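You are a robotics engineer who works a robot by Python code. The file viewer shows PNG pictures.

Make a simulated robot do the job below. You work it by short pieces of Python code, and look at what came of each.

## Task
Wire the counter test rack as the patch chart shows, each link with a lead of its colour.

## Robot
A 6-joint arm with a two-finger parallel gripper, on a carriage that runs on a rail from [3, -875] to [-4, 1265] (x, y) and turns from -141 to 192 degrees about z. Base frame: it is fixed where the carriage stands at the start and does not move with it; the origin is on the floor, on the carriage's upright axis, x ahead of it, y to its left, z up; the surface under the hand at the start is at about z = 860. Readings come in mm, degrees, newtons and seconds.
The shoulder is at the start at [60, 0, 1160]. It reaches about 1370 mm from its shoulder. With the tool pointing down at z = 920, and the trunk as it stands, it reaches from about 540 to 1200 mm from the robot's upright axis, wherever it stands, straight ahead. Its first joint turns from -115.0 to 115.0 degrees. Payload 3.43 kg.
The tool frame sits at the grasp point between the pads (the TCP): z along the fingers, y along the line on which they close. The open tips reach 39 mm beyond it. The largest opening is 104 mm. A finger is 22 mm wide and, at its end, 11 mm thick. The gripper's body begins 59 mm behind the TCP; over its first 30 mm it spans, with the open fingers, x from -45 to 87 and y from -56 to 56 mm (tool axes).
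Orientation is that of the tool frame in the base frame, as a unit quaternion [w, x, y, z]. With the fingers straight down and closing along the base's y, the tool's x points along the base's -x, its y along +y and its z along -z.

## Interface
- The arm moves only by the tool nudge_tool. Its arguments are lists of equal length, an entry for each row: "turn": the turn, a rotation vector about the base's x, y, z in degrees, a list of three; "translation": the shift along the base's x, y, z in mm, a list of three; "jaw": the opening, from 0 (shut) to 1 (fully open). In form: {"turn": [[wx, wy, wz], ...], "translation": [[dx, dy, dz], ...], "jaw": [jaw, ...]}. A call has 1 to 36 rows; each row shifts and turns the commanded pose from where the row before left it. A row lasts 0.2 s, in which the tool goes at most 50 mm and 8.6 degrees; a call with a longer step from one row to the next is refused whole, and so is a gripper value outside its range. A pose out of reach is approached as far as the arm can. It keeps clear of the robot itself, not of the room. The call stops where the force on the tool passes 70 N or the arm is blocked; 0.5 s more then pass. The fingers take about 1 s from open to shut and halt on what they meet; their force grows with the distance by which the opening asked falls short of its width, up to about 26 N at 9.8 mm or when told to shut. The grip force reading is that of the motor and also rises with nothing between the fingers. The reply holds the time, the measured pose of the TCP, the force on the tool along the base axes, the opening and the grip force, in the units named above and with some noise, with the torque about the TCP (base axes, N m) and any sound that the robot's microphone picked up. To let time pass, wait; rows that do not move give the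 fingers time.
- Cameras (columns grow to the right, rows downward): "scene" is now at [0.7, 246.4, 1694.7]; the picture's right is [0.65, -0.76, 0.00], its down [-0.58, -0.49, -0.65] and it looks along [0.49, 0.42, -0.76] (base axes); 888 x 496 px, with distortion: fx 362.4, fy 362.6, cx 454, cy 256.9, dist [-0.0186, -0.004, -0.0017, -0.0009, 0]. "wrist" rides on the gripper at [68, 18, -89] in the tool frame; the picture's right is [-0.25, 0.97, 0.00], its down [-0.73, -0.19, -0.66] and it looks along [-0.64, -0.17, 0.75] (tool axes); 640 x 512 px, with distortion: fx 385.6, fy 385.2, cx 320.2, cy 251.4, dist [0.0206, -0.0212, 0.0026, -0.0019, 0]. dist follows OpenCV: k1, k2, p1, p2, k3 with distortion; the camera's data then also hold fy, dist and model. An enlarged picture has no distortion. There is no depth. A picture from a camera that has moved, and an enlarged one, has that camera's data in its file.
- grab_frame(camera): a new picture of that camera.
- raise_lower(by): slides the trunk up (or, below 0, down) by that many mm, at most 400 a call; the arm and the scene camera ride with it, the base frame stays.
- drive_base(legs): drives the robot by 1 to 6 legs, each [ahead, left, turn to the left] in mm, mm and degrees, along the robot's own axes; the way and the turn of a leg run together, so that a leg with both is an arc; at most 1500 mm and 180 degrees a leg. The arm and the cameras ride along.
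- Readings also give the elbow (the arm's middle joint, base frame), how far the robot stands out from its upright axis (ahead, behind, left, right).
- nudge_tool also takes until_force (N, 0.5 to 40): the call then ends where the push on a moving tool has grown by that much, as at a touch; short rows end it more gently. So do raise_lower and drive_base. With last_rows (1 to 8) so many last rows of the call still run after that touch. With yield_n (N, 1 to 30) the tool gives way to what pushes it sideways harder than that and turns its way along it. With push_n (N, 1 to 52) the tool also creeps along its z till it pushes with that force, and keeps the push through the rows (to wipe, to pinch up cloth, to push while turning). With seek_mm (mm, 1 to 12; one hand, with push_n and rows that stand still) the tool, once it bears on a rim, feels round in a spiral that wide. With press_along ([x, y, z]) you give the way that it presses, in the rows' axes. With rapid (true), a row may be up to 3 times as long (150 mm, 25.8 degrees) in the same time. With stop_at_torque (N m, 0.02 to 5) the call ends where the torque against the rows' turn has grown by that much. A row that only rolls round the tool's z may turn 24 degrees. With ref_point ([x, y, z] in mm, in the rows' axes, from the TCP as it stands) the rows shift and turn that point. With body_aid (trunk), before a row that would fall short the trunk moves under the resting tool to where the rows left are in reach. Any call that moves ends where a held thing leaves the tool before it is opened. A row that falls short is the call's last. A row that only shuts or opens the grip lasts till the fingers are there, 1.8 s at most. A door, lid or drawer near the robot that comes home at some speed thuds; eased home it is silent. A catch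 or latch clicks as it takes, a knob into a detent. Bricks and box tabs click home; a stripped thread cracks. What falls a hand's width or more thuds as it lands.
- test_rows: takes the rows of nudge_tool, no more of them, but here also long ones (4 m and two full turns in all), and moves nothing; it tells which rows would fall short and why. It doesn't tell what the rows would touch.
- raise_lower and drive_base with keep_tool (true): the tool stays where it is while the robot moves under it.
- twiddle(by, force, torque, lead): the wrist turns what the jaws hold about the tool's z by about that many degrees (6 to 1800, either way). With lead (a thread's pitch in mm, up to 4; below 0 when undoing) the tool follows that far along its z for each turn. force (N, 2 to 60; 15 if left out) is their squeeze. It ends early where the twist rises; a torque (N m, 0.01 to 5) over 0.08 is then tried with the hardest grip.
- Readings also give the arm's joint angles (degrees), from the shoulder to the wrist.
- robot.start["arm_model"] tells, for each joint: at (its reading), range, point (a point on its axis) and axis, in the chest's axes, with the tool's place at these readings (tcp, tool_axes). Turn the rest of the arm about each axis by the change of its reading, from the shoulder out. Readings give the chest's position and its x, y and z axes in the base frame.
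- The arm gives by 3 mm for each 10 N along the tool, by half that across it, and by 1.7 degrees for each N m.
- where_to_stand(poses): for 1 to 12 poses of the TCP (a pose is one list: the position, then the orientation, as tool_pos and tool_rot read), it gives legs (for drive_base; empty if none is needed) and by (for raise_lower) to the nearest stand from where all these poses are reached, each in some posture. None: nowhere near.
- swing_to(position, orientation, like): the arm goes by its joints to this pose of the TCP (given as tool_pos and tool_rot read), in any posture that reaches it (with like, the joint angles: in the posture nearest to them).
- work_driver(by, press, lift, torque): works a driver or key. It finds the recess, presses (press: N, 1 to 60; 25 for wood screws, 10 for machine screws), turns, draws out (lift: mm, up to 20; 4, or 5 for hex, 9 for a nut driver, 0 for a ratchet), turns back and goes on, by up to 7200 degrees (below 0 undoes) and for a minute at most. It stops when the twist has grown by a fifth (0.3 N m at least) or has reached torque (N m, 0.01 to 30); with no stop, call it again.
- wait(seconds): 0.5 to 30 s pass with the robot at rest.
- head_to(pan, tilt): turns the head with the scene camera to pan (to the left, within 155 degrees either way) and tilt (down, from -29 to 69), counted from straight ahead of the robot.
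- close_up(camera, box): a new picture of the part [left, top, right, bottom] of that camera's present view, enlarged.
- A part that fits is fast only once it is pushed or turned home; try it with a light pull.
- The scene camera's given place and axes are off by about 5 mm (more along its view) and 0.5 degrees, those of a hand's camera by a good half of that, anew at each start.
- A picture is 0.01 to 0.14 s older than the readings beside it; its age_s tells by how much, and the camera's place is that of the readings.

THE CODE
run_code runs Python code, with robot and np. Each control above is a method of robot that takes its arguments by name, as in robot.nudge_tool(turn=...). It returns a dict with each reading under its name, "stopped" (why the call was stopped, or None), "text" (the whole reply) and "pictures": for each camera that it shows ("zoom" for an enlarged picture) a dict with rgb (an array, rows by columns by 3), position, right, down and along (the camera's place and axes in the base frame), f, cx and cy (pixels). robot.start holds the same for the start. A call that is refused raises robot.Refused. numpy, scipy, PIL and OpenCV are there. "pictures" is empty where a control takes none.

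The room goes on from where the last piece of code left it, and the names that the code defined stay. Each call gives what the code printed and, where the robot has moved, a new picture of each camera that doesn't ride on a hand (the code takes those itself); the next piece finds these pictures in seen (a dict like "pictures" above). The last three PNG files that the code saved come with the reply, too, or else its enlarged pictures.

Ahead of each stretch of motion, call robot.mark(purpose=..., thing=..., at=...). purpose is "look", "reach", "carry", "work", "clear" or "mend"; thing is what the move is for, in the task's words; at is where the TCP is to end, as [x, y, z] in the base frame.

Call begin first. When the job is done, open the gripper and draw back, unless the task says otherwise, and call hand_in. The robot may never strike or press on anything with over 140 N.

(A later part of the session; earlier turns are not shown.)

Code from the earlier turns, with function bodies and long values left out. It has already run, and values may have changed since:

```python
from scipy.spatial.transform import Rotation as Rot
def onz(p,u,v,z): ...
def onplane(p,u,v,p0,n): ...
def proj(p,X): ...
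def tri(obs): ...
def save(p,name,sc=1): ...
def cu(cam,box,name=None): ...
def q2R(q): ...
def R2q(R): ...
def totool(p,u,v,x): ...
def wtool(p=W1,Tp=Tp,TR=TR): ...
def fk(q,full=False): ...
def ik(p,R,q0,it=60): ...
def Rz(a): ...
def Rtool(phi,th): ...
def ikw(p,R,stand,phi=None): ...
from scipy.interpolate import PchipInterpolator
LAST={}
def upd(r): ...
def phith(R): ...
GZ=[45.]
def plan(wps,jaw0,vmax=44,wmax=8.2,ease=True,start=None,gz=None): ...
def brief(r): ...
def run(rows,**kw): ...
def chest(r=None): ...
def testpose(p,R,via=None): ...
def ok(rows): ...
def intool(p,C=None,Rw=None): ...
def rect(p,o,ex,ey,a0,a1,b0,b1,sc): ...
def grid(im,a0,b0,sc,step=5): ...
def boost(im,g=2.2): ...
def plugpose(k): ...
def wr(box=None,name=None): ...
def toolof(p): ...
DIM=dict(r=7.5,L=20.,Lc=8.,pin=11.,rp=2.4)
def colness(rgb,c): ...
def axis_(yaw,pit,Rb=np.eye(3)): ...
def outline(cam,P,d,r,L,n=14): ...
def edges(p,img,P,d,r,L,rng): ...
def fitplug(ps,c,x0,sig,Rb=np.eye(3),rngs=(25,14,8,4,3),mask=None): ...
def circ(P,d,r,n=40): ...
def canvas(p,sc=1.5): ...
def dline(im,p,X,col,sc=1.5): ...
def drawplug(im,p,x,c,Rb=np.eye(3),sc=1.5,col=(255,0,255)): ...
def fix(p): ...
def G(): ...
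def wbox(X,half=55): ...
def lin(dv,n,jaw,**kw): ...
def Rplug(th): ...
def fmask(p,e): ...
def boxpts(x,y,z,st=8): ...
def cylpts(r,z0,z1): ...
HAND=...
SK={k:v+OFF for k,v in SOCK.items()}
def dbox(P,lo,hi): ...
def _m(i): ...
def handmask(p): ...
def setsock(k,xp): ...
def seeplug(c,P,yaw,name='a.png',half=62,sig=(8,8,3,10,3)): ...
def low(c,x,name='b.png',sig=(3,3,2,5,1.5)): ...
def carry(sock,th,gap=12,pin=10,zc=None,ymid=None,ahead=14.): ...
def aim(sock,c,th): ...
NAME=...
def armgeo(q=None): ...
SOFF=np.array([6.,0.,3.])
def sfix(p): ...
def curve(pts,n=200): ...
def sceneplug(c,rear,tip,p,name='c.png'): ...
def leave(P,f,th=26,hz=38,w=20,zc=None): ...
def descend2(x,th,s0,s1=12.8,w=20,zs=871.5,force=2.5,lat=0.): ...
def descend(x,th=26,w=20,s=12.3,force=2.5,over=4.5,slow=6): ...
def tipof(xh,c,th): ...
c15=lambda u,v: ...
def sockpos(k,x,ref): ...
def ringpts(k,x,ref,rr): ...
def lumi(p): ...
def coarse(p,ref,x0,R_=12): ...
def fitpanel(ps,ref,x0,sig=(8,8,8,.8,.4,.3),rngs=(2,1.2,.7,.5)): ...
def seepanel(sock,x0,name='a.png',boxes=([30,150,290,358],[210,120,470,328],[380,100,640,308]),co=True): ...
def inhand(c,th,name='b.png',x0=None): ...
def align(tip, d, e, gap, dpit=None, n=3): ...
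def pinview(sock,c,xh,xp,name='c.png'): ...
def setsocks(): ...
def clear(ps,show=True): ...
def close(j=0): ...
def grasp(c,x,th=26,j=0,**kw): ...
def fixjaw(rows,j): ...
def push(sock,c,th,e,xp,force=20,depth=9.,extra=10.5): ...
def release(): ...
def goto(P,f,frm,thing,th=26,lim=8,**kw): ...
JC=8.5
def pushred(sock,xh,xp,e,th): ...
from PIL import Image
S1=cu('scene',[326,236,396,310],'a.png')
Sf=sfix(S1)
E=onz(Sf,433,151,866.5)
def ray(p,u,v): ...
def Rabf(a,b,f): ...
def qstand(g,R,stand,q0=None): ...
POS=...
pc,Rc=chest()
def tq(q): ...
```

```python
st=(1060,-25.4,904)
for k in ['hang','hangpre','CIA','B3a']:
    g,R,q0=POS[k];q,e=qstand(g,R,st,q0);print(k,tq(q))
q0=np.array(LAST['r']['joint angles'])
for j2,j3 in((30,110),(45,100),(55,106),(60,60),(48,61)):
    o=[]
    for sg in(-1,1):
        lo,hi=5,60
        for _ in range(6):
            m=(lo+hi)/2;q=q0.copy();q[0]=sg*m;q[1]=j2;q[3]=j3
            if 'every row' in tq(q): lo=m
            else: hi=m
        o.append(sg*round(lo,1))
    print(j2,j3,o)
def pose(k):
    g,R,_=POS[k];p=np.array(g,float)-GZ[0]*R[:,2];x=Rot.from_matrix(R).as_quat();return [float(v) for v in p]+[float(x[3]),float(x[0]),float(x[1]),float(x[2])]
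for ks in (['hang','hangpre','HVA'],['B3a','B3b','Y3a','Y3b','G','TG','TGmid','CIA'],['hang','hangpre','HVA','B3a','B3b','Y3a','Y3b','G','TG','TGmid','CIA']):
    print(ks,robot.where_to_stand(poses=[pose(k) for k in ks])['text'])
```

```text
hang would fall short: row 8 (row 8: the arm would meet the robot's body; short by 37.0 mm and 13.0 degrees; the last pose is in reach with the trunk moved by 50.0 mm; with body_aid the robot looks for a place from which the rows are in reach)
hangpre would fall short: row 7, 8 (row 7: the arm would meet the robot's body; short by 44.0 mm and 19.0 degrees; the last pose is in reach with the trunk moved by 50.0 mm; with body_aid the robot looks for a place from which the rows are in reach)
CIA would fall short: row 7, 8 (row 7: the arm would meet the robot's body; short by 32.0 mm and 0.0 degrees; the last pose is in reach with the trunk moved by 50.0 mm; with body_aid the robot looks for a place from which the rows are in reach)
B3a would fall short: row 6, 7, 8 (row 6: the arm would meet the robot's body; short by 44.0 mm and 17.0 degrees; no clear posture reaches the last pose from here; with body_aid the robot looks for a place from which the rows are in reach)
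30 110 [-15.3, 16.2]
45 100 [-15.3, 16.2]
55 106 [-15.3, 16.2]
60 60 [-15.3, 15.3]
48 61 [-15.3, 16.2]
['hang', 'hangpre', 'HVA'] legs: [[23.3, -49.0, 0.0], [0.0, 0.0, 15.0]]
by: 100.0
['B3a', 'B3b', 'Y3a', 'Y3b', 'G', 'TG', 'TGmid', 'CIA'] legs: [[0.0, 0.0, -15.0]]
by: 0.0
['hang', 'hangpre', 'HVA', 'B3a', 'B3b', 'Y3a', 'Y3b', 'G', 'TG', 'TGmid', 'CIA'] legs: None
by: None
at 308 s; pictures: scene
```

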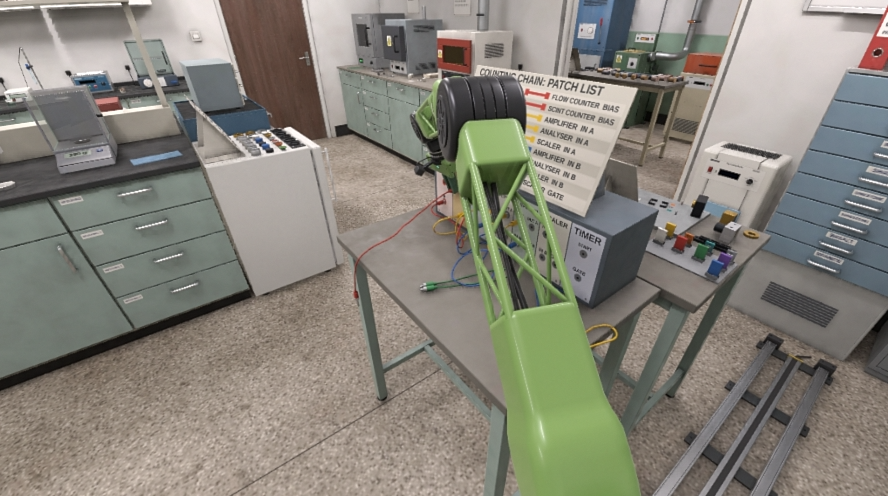

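```python
def abf(R,fnear=0):
    z=R[:,2];t=np.degrees(np.arccos(np.clip(-z[2],-1,1)));h=np.hypot(z[0],z[1])+1e-12;a,b=t*z[0]/h,t*z[1]/h
    R0_=Rabf(a,b,0);M=R0_.T@R;f=-np.degrees(np.arctan2(M[1,0],M[0,0]))
    f=fnear+(f-fnear+180)%360-180
    assert np.abs(Rabf(a,b,f)-R).max()<5e-3
    return a,b,f
def plan2(wps,jaw0,fnear,vmax=44,wmax=8.0,ease=True,start=None):
    """wps: (G,a,b,phi,jaw_mm)"""
    gz=GZ[0];p0,R0_=(LAST['p'],LAST['R']) if start is None else start
    W=np.array([np.r_[p0+gz*R0_[:,2],abf(R0_,fnear),jaw0]]+[np.r_[w[0],w[1],w[2],w[3],w[4]] for w in wps])
    d=np.diff(W,axis=0)
    seg=np.maximum(np.maximum(np.linalg.norm(d[:,:3],axis=1)/vmax,np.linalg.norm(d[:,3:6],axis=1)/wmax),1e-3)
    s=np.r_[0,np.cumsum(seg)];f=PchipInterpolator(s,W,axis=0)
    ss=np.linspace(0,s[-1],600);D=f(ss)
    Rs=[Rabf(*a[3:6]) for a in D];P=np.array([a[:3]-gz*R[:,2] for a,R in zip(D,Rs)])
    an=np.degrees([Rot.from_matrix(Rs[i+1]@Rs[i].T).magnitude() for i in range(len(Rs)-1)])
    c=np.r_[0,np.cumsum(np.maximum(np.linalg.norm(np.diff(P,axis=0),axis=1)/vmax,an/wmax)+1e-9)];L=c[-1]
    if ease and L>2.5:
        n=int(np.ceil(L+1.4));v=np.ones(n);v[0]=v[-1]=0.45;v[1]=v[-2]=0.85
    else:
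        n=max(1,int(np.ceil(L)));v=np.ones(n)
    us=np.interp(np.cumsum(v)/v.sum()*L,c,ss)
    out=[];tr=[];tu=[];jw=[];pp,RR=p0,R0_
    for u in us:
        a=f(u);R=Rabf(*a[3:6]);p=a[:3]-gz*R[:,2]
        tr.append([float(x) for x in p-pp]);tu.append([float(x) for x in np.degrees(Rot.from_matrix(R@RR.T).as_rotvec())]);jw.append(float(np.clip(a[6]/104,0,1)))
        out.append((p,R));pp,RR=p,R
    return dict(turn=tu,translation=tr,jaw=jw),out
print(abf(LAST['R'],-90))
st=(907,-9.2,904)
for k in ['hang','hangpre','HVA','HVAup']:
    g,R,q0=POS[k];q,e=qstand(g,R,st,q0);print(k,q.round(),e,tq(q)[:80])
    assert 'every row' in tq(q)
g0=G();z=LAST['R'][:,2]
rows,ps=plan([(g0-38*z,-90,20,26),(g0+[0,45,55],-85,20,30)],26)
clear(ps);ok(rows)
robot.mark(purpose='clear',thing='red lead in '+NAME['FB'],at=[float(v) for v in ps[-1][0]])
release()
rows,ps=plan([(g0-38*z,-90,20,26),(g0+[0,45,55],-85,20,30)],26)
r=run(rows);assert not r['stopped']
robot.mark(purpose='reach',thing='free plug of the red lead, hanging at the table edge',at=[964.,784.,747.])
r=upd(robot.drive_base(legs=[[0,0,16.2]]));brief(r);print(r['robot x, y, heading'],r['chest position'],r['joint angles'])
S2=cu('scene',[400,200,560,340],'a.png')
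p=wr(None,'b.png')
```

```text
(np.float64(0.4655800952820138), np.float64(-20.28211086772268), np.float64(-89.67071481718506))
hang [ -11.   55.    0.  108. -125.   53.  -16.] 4.749029565953504e-05 every row is in reach
hangpre [ -14.   51.    0.  114. -122.   55.  -14.] 5.582444443734102e-05 every row is in reach
HVA [ 13.  55.   0.  47. -26.  69.  75.] 0.02815942413805076 every row is in reach
HVAup [  9.  52.   0.  53. -27.  68.  80.] 0.004013783004000433 every row is in reach
clear [(18.3, 'fing-rack', 0), (25.5, 'fing-plug FB', 0), (39.7, 'box-chart', 0), (43.9, 'fing-chart', 0)] of 2 q [ -4.  45.   0.  62. -20.  65.  70.]
t 309.7 G [963.9 400.3 995. ] phi,th [-89.71  21.03] F [-0.3, 0.7, 0.2] M [0.0, 0.03, -0.01] w 26.0 0.1 stop None
    ["joints allow a turn about the tool's z of: [90.0, -240.0]"]
t 310.8 G [ 963.6  442.1 1050.1] phi,th [-84.8   19.91] F [0.7, -0.1, 0.7] M [0.0, -0.02, 0.01] w 30.0 0.0 stop None
    ["joints allow a turn about the tool's z of: [100.0, -240.0]"]
t 312.3 G [1056.8  738.9 1050.1] phi,th [-68.23  19.99] F [-0.7, 0.2, 0.5] M [-0.01, 0.0, -0.01] w 30.0 0.0 stop None
[-0.7, 910.4, -8.7] [-3.0, 909.1, 904.3] [-3.5, 44.9, 0.0, 62.2, -19.4, 64.4, 70.3]
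at 312 s; pictures: scene, a.png, b.png
```

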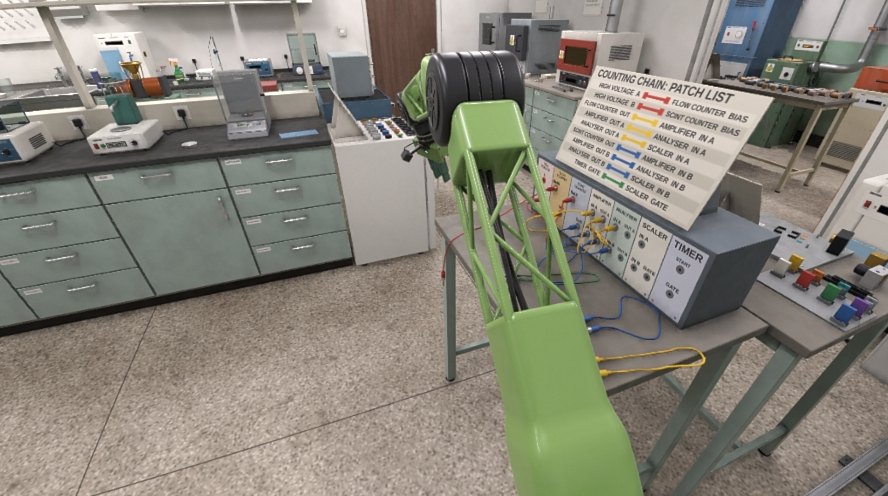

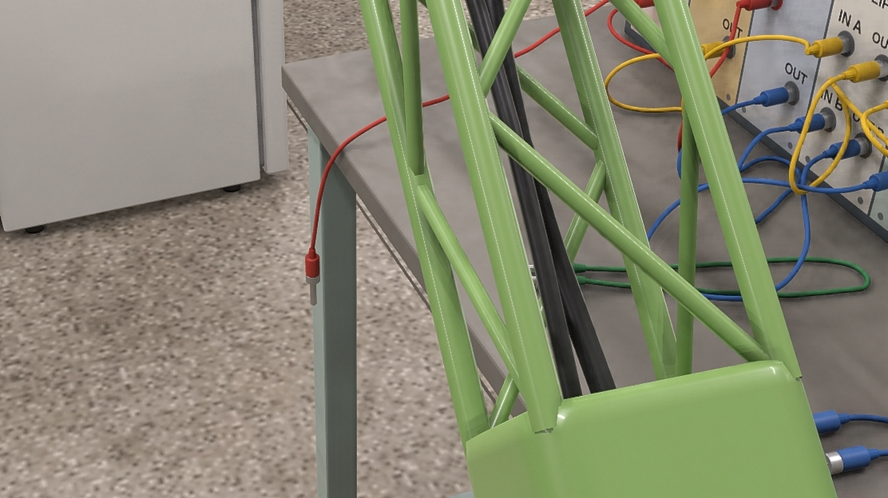

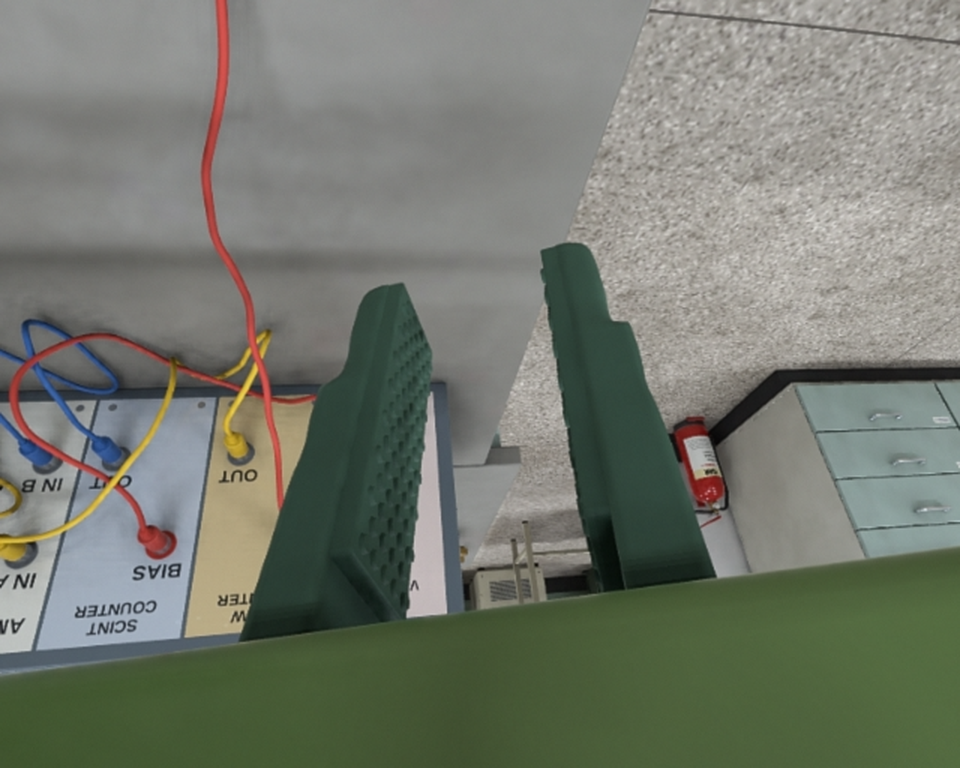

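```python
S2=cu('scene',[410,232,480,300],'a.png')
S2f=sfix(S2)
Ph=np.array([976,772,752.])
print(proj(S2f,np.array([Ph,Ph-[0,0,28],Ph-[0,0,58]])))
x,inf=fitplug([Sf,S2f],'R',[*Ph,90,-88,DIM['r'],DIM['L']],[15,8,15,30,8,.001,.001],rngs=(14,8,4,3))
print(x,inf['med'],inf['inl'],inf['n'])
def tabclear(ps):
    best={};pc,Rc=chest();q=np.array(LAST['r']['joint angles'],float);Q=[]
    for i,(p,R) in enumerate(ps):
        parts={n:p+Hh@R.T for n,Hh in HAND.items()}
        q,e=ik(Rc.T@(p-pc),Rc.T@R,q);Q.append(q.copy());_,_,pts,axs=armgeo(q);a5=axs[4]/np.linalg.norm(axs[4]);a4=axs[3]/np.linalg.norm(axs[3]);a3=np.cross(a4,a5)
        parts['wrist']=np.vstack([circ(pts[4]+t*a5,a5,41,20) for t in(-48,0,48)])
        parts['fore']=np.array([pts[4]-s*a4+u*w*a5+v*w*a3 for s,w in((35,42),(100,52),(200,60),(300,65)) for u in(-1,0,1) for v in(-1,0,1)])
        for n,P in parts.items():
            v=dbox(P,[357,0,830],[1160,745,863.5]).min()
            if v<best.get(n,(1e9,))[0]: best[n]=(round(float(v),1),i)
    Q=np.array(Q);print('table',best,'\n qmin',Q.min(0).round(),'qmax',Q.max(0).round(),'maxstep',np.abs(np.diff(Q,axis=0)).max(0).round(1) if len(Q)>1 else '')
    return min(v[0] for v in best.values())
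Rh=Rtool(135,-64);zh=Rh[:,2];Gh=np.array([976,772,739.])
wps=[([1010,790,1010],8,-24,0,34),([965,835,900],25,-34,70,40),(Gh-85*zh+[0,0,25],42,-43,126,44),(Gh-60*zh,45.25,-45.25,135,44)]
rows,ps=plan2(wps,30,-68);print(len(ps));tabclear(ps);print(robot.test_rows(**{k:v[:36] for k,v in rows.items()})['text'])
```

```text
[[426.566 298.068]
 [427.635 347.343]
 [428.749 398.75 ]]
[968.885 773.39  758.992  85.174 -87.173   6.85   19.25 ] 0.8090672660626826 102 140
28
table {'fing': (63.6, 24), 'body': (65.6, 27), 'box': (124.8, 27), 'cam': (80.3, 27), 'fl': (125.6, 27), 'wrist': (151.5, 27), 'fore': (157.4, 27)} 
 qmin [ -14.   40.    0.   63. -123.   37.  -14.] qmax [ -4.  51.   0. 114. -20.  64.  67.] maxstep [0.7 2.6 0.  2.9 7.4 3.7 6.6]
every row is in reach
at 312 s; pictures: scene, a.png
```

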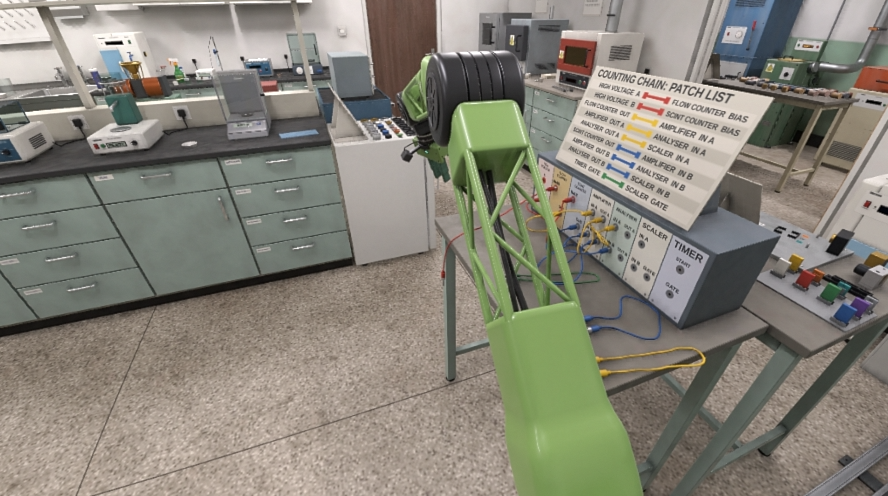

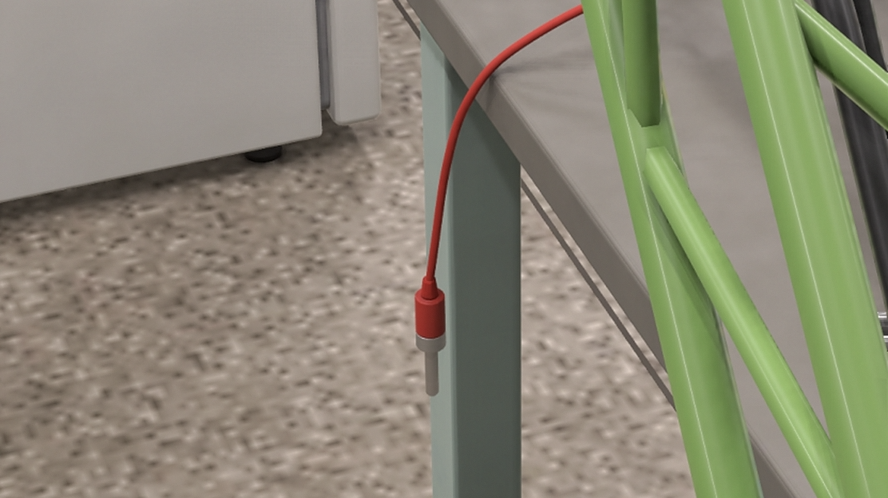

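```python
Gh=np.array([972,773,744.])
wps=[([1010,790,1010],8,-24,0,34),([960,832,900],25,-34,70,40),(Gh-78*zh+[0,0,25],42,-43,126,44),(Gh-55*zh,45.25,-45.25,135,44)]
rows,ps=plan2(wps,30,-68);assert tabclear(ps)>40;ok(rows)
robot.mark(purpose='reach',thing='free plug of the red lead, hanging at the table edge',at=[float(v) for v in Gh-GZ[0]*zh])
r=run(rows);print(r['joint angles'],abf(LAST['R'],135))
p=wr(None,'b.png')
```

```text
table {'fing': (59.9, 25), 'body': (63.3, 27), 'box': (121.6, 27), 'cam': (78.7, 27), 'fl': (123.4, 27), 'wrist': (149.4, 27), 'fore': (156.0, 27)} 
 qmin [ -14.   40.    0.   63. -123.   37.  -14.] qmax [ -4.  51.   0. 114. -20.  64.  67.] maxstep [0.6 2.6 0.  3.  7.3 3.7 6.6]
t 318.9 G [936.1 806.8 767.4] phi,th [134.87 -63.68] F [-0.2, -0.1, -0.7] M [-0.03, -0.02, 0.0] w 43.5 0.1 stop None
    ["joints allow a turn about the tool's z of: [180.0, -150.0]"]
[-13.0, 51.2, 0.0, 113.2, -123.0, 54.3, -14.6] (np.float64(44.942252754149884), np.float64(-45.10924500855675), np.float64(134.8433224967161))
at 319 s; pictures: scene, b.png
```

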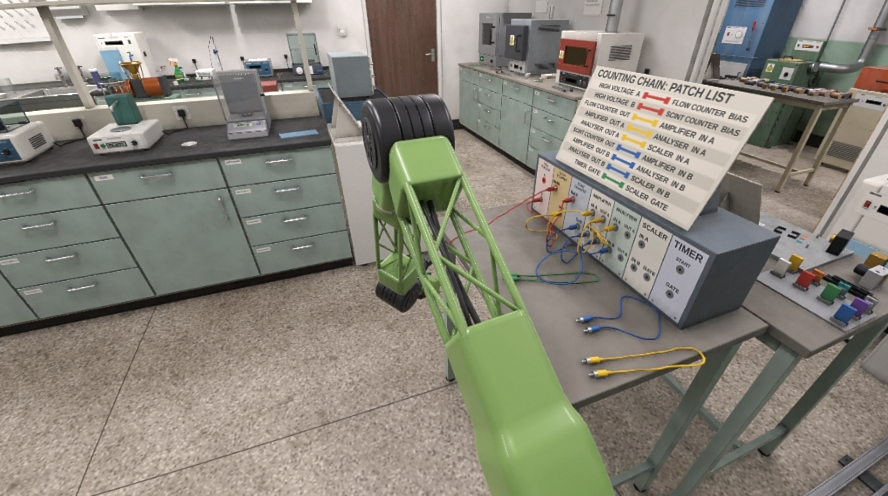

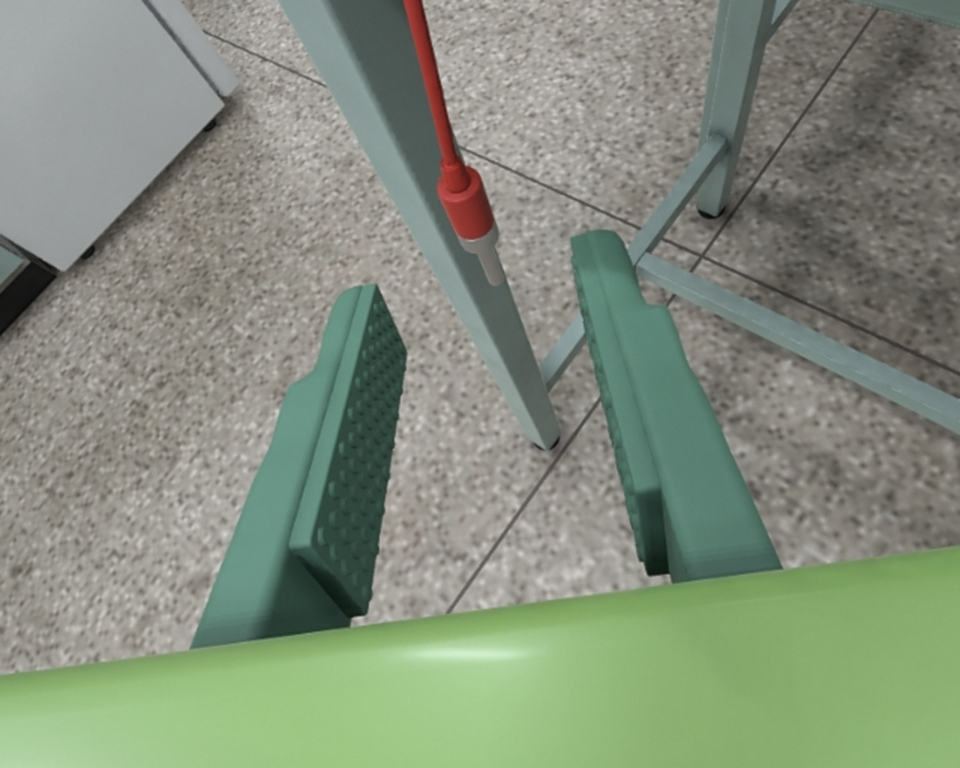

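```python
pz=fix(wr([250,80,380,205]))
Rb=np.array([[0,0,-1.],[np.cos(np.radians(45)),np.sin(np.radians(45)),0],[0,0,0]]).T
Rb[:,2]=np.cross(Rb[:,0],Rb[:,1])
P0=tri([(fix(p),*c15(459,186)),(S2f,429,296)]);print(P0)
P0=np.array(P0[0] if isinstance(P0,tuple) else P0)
xg,inf=fitplug(pz,'R',[*P0,0,0,DIM['r'],DIM['L']],[5,5,5,5,5,.001,.001],Rb=Rb,rngs=(25,14,8,4,3))
print(xg,inf['med'],inf['inl'],inf['n'],axis_(xg[3],xg[4],Rb))
im=canvas(pz);drawplug(im,pz,xg,'R',Rb);Image.fromarray(im).save('a.png')
```

```text
(array([976.7  , 771.781, 751.359]), [1.5000601568142446, 1.5000601568140093])
[979.756 770.631 746.636   0.519   3.129   6.85   19.25 ] 0.23793350564057264 70 70 [ 0.045 -0.032 -0.998]
at 319 s; pictures: a.png
```

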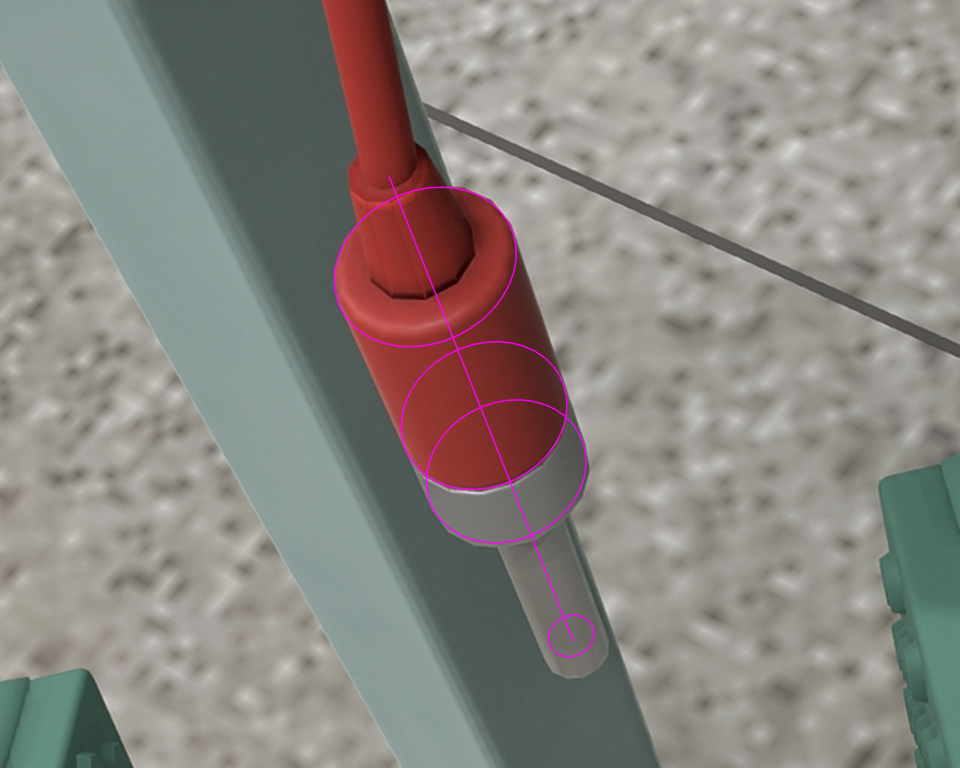

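```python
dpl=axis_(xg[3],xg[4],Rb);hz_=np.array([.7071,-.7071,0])
Gt=xg[:3]+[-.6,.2,1]+11.5*dpl+3*hz_
rows,ps=plan2([(Gt-22*zh,45.25,-45.25,135,34),(Gt,45.25,-45.25,135,26)],44,135,vmax=20);assert tabclear(ps)>15;ok(rows)
robot.mark(purpose='reach',thing='free plug of the red lead, hanging at the table edge',at=[float(v) for v in ps[-1][0]])
r=run(rows)
pz=fix(wr([240,110,420,255]))
xg2,inf=fitplug(pz,'R',xg,[4,4,4,4,4,.001,.001],Rb=Rb,mask=fmask)
print(xg2,inf['med'],inf['inl'],inf['n'],'rear in tool',Rplug(26).T@(LAST['R'].T@(xg2[:3]-G())))
im=canvas(pz);drawplug(im,pz,xg2,'R',Rb);Image.fromarray(im).save('a.png')
```

```text
table {'fing': (67.7, 0), 'body': (40.1, 4), 'box': (109.6, 4), 'cam': (37.0, 4), 'fl': (85.5, 4), 'wrist': (110.0, 4), 'fore': (112.6, 4)} 
 qmin [ -13.   52.    0.  107. -125.   53.  -16.] qmax [ -10.   55.    0.  113. -123.   54.  -15.] maxstep [0.8 1.1 0.  1.7 0.6 0.5 0.5]
t 320.4 G [980.7 768.2 735.2] phi,th [135.01 -64.42] F [-0.4, 0.9, -0.2] M [0.04, 0.03, -0.01] w 25.9 0.1 stop None
    ["joints allow a turn about the tool's z of: [180.0, -150.0]"]
[982.12  768.686 745.821   0.37    0.845   6.85   19.25 ] 0.2622285010857746 53 55 rear in tool [-10.651  -1.265  -0.72 ]
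at 320 s; pictures: scene, a.png
```

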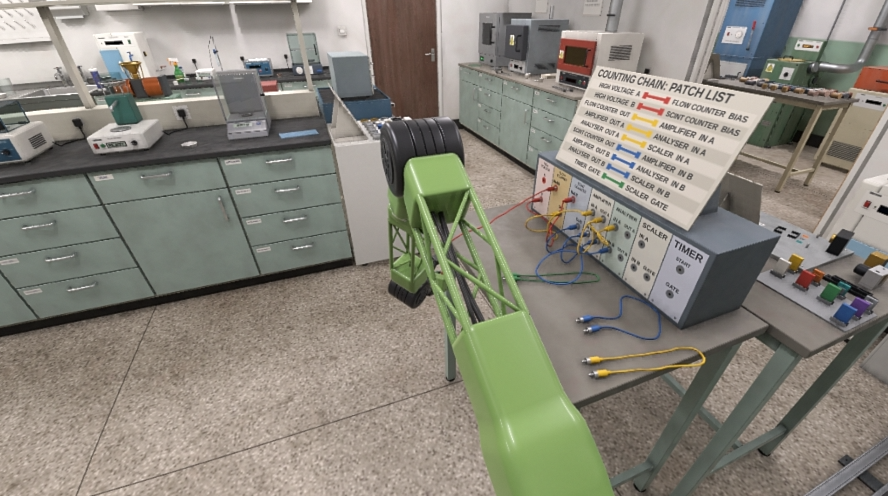

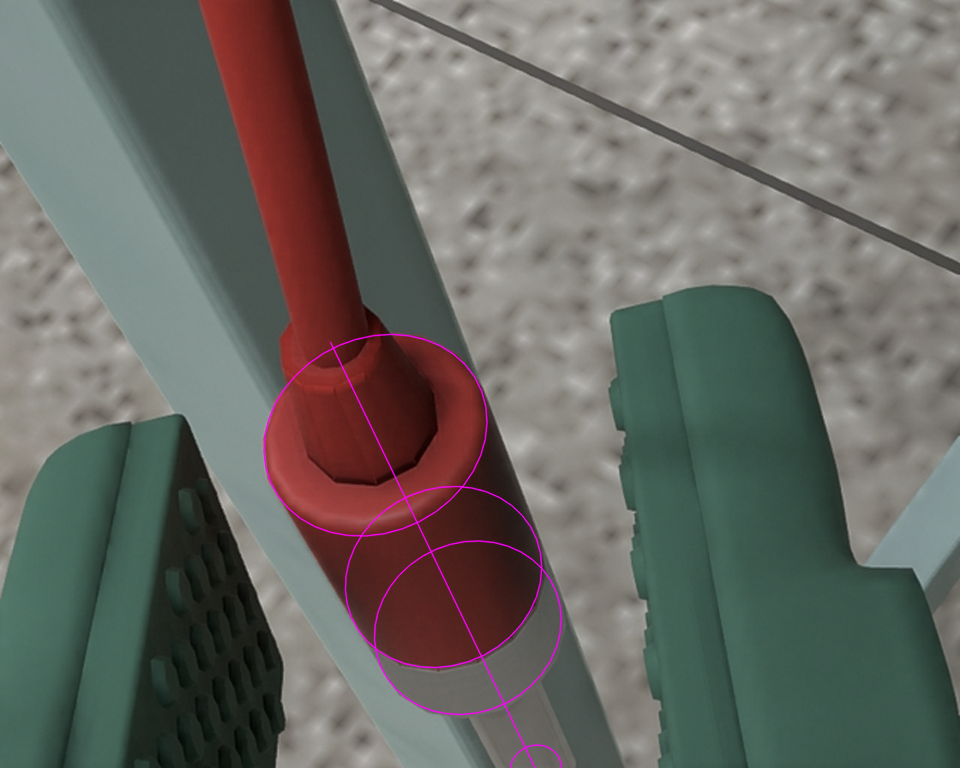

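```python
TH=26
cur=Rplug(26).T@(LAST['R'].T@(xg2[:3]-G()))
dv=LAST['R']@Rplug(26)@(cur-np.array([-12,-.25,2.3]));print(dv)
r=run(dict(turn=[[0,0,0]]*3,translation=[[float(v) for v in dv*.7],[float(v) for v in dv*.3],[0,0,0]],jaw=[22/104,18/104,JC/104]))
xh=inhand('R',TH,x0=[*(np.array([0,0,GZ[0]])+Rplug(26)@np.array([-12,-.25,2.3])),-.3,-.7,DIM['r'],DIM['L']])
```

```text
[ 2.858 -1.427 -1.329]
t 321.4 G [985.1 767.6 734.2] phi,th [135.01 -64.42] F [0.1, -0.4, -0.3] M [-0.01, 0.01, 0.0] w 14.0 12.5 stop None
    ["joints allow a turn about the tool's z of: [180.0, -150.0]"]
in hand: rear at [-11.28  -0.33   2.8 ] yaw,pitch [-0.32 -0.23] med 0.41 inl 32/33
at 321 s; pictures: scene, b.png
```

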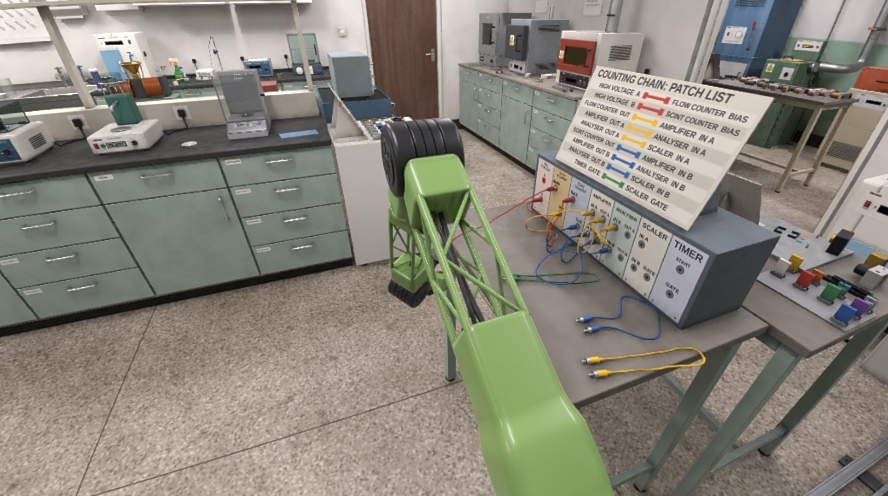

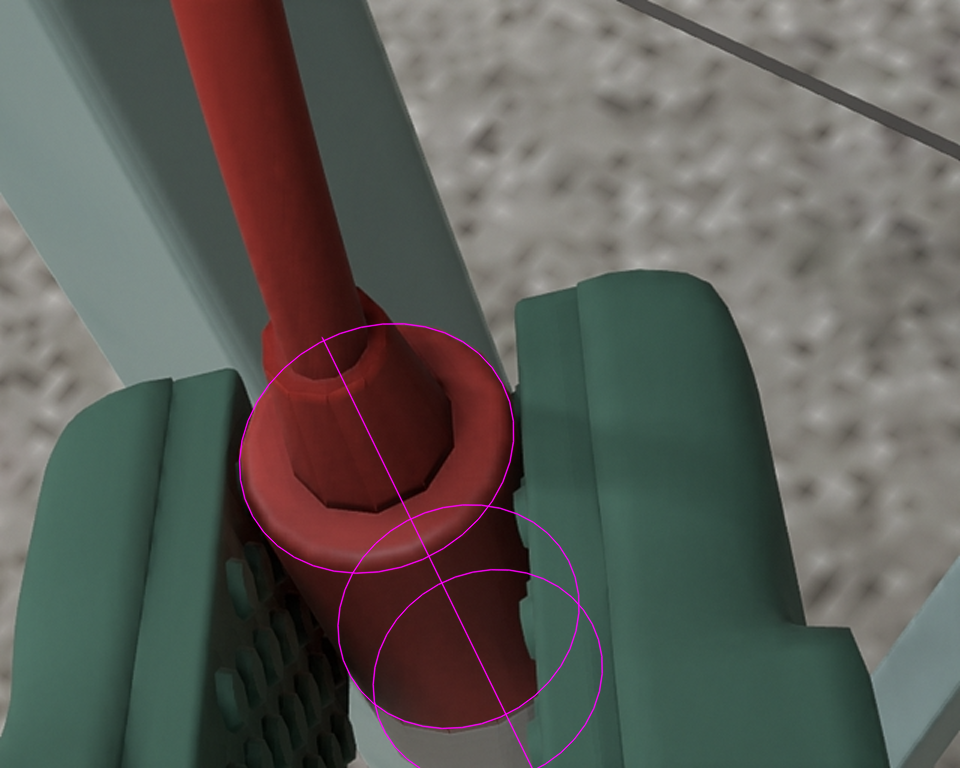

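```python
s=SK['HVA'];ge=np.array([s[0],s[1]+14+31+16.3,s[2]-2.8])
wps=[([982,788,830],40,-42,125,JC),([995,768,935],24,-33,75,JC),([1022,650,1000],10,-24,0,JC),([ge[0],ge[1]+45,1004],3,-26,-76,JC),(ge,0.1,-26,-89.8,JC)]
rows,ps=plan2(wps,JC,135,vmax=35,wmax=7.5);print(len(ps));assert tabclear(ps)>15;clear(ps[10:])
rows=fixjaw(rows,JC) or rows
print(robot.test_rows(**{k:v[:36] for k,v in rows.items()})['text'],rows['jaw'][:3])
tipl=xh[:3]+(27.55+31)*axis_(xh[3],xh[4],Rplug(26))
print('pin clear',min(dbox(np.array([p+R@tipl]),[357,0,830],[1160,745,863.5]).min() for p,R in ps))
```

```text
33
table {'fing': (21.9, 3), 'body': (33.1, 1), 'box': (91.6, 2), 'cam': (39.2, 0), 'fl': (86.9, 0), 'wrist': (113.4, 0), 'fore': (117.2, 0)} 
 qmin [ -11.   41.    0.   51. -124.   35.  -27.] qmax [ 11.  54.   0. 107. -26.  68.  78.] maxstep [1.1 2.9 0.  2.8 7.7 3.9 6.4]
clear [(43.7, 'fing-plug FB', 22), (51.9, 'fing-rack', 22), (58.8, 'box-rack', 22), (67.1, 'fing-plug HVB', 22)] of 23 q [ 11.  54.   0.  51. -26.  68.  78.]
every row is in reach [0.08173076923076923, 0.08173076923076923, 0.08173076923076923]
pin clear 58.34656532732347
at 321 s; pictures: scene
```

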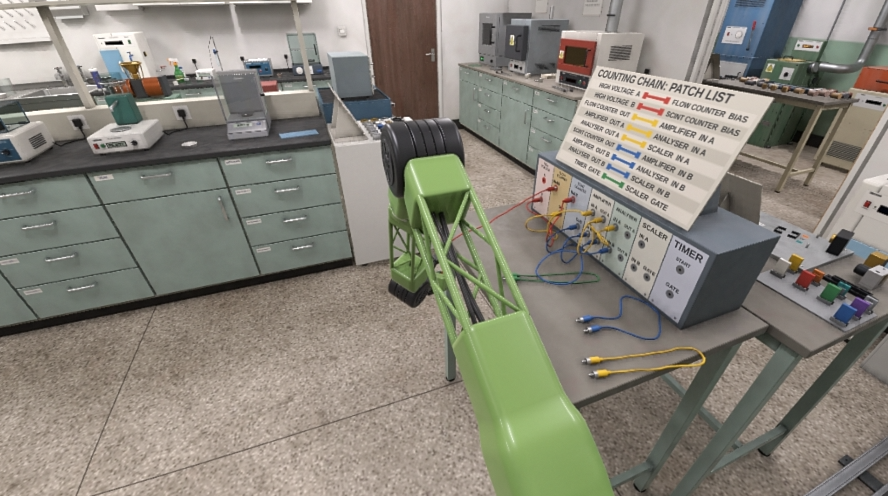

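```python
robot.mark(purpose='carry',thing='red lead plug to '+NAME['HVA'],at=[float(v) for v in ps[-1][0]])
r=run(rows);assert not r['stopped']
_inh=inhand
XH0=[None]
def inhand(c,th,name='b.png',x0=None): return _inh(c,th,name,XH0[0] if x0 is None else x0)
XH0[0]=[*(np.array([0,0,GZ[0]])+Rplug(26)@np.array([-11.5,-.25,2.5])),-.3,-.5,DIM['r'],DIM['L']]
xh,xp,e=aim('HVA','R',TH)
```

```text
t 328.5 G [1034.8  440.8  995.6] phi,th [-89.98  26.23] F [0.6, 0.2, 0.7] M [0.01, -0.02, 0.04] w 14.0 12.7 stop None
    ["joints allow a turn about the tool's z of: [90.0, -250.0]"]
in hand: rear at [-11.44  -0.29   3.05] yaw,pitch [-0.29 -0.61] med 0.38 inl 30/34
panel [1034.6   381.91  997.2     0.63    0.13    0.04] FB:16/0.07 FO:30/0.51 SB:31/0.04 s2+:9/0.39 HVA:11/0.06 HVB:24/0.09 FB:7/0.05
socket - tip [  0.36 -11.78  -1.03] dir [-0.005 -1.    -0.007]
at 329 s; pictures: scene, b.png, a.png
```

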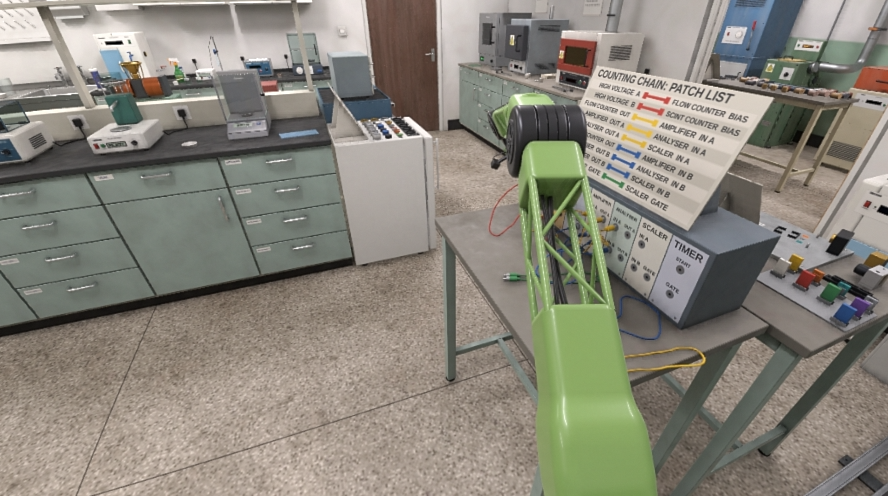

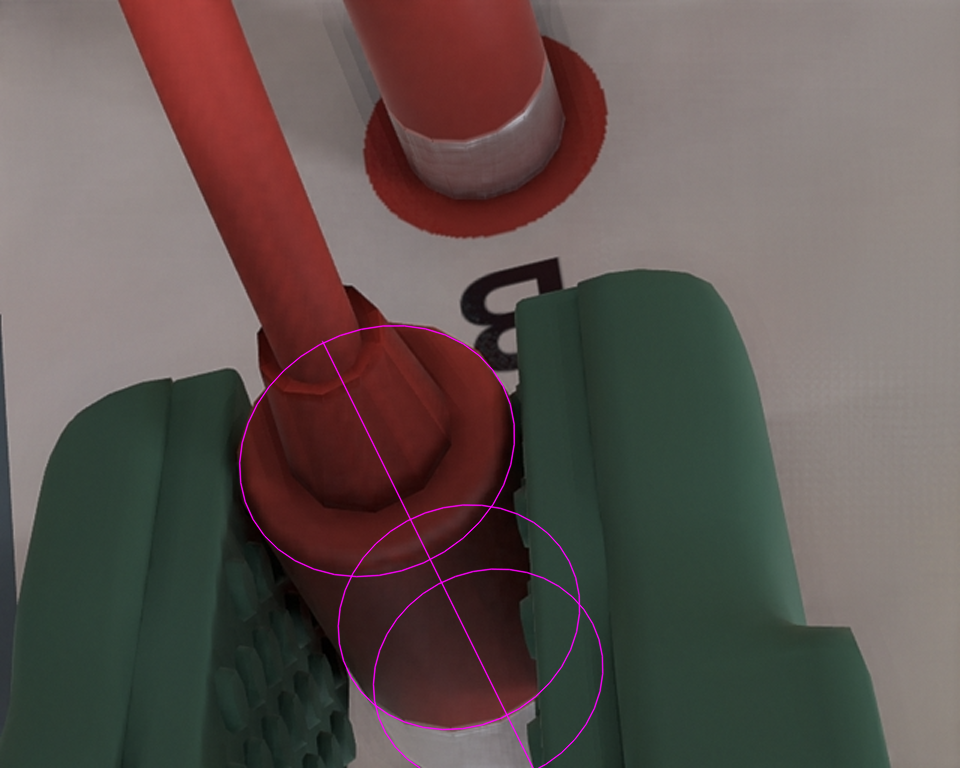

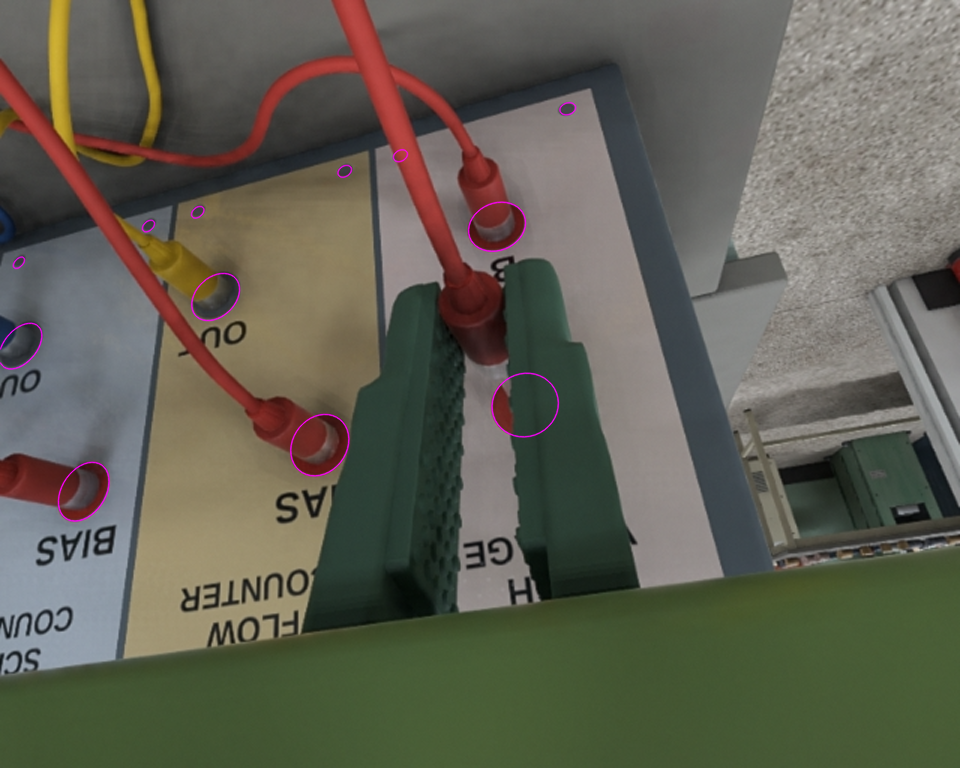

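```python
xh,xp,e=pushred('HVA',xh,xp,e,TH)
```

```text
t 332.2 G [1035.4  410.2  994.5] phi,th [-89.19  25.4 ] F [0.4, 2.1, -0.3] M [0.09, -0.01, -0.01] w 14.0 26.3 stop stopped in row 16: the force on the tool changed by as much as was asked; the commanded pose now lies on the row's line, as far along as the tool got
    ["joints allow a turn about the tool's z of: [90.0, -240.0]", "stopped in row 16: the force on the tool changed by as much as was asked; the commanded pose now lies on the row's line, as far along as the tool got"]
in hand: rear at [-10.78  -0.36   2.42] yaw,pitch [-0.32  0.08] med 0.34 inl 41/42
panel [1035.32  383.33  996.81    0.85   -0.01    0.08] FB:30/0.04 FO:29/0.05 HVA:8/0.19 HVB:14/0.20
socket - tip [-0.05 20.91  0.3 ] dir [ 0.008 -1.    -0.009]
t 335.2 G [1035.5  400.1  994.6] phi,th [-89.6   25.15] F [1.9, 7.3, -1.2] M [0.16, 0.0, 0.09] w 14.0 25.7 stop stopped in row 13: the force on the tool changed by as much as was asked; the commanded pose now lies on the row's line, as far along as the tool got
    ["joints allow a turn about the tool's z of: [90.0, -240.0]", 'heard: snap', "stopped in row 13: the force on the tool changed by as much as was asked; the commanded pose now lies on the row's line, as far along as the tool got"]
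in hand: rear at [-10.95  -0.33   2.52] yaw,pitch [-0.32 -0.2 ] med 0.27 inl 39/39
panel [1035.67  383.93  997.22    0.59   -0.15   -0.02] FB:30/0.04 FO:21/0.02 HVA:6/0.08
socket - tip [ 0.47 31.47  1.04] dir [ 0.001 -1.    -0.018]
at 335 s; pictures: scene, b.png, a.png
```

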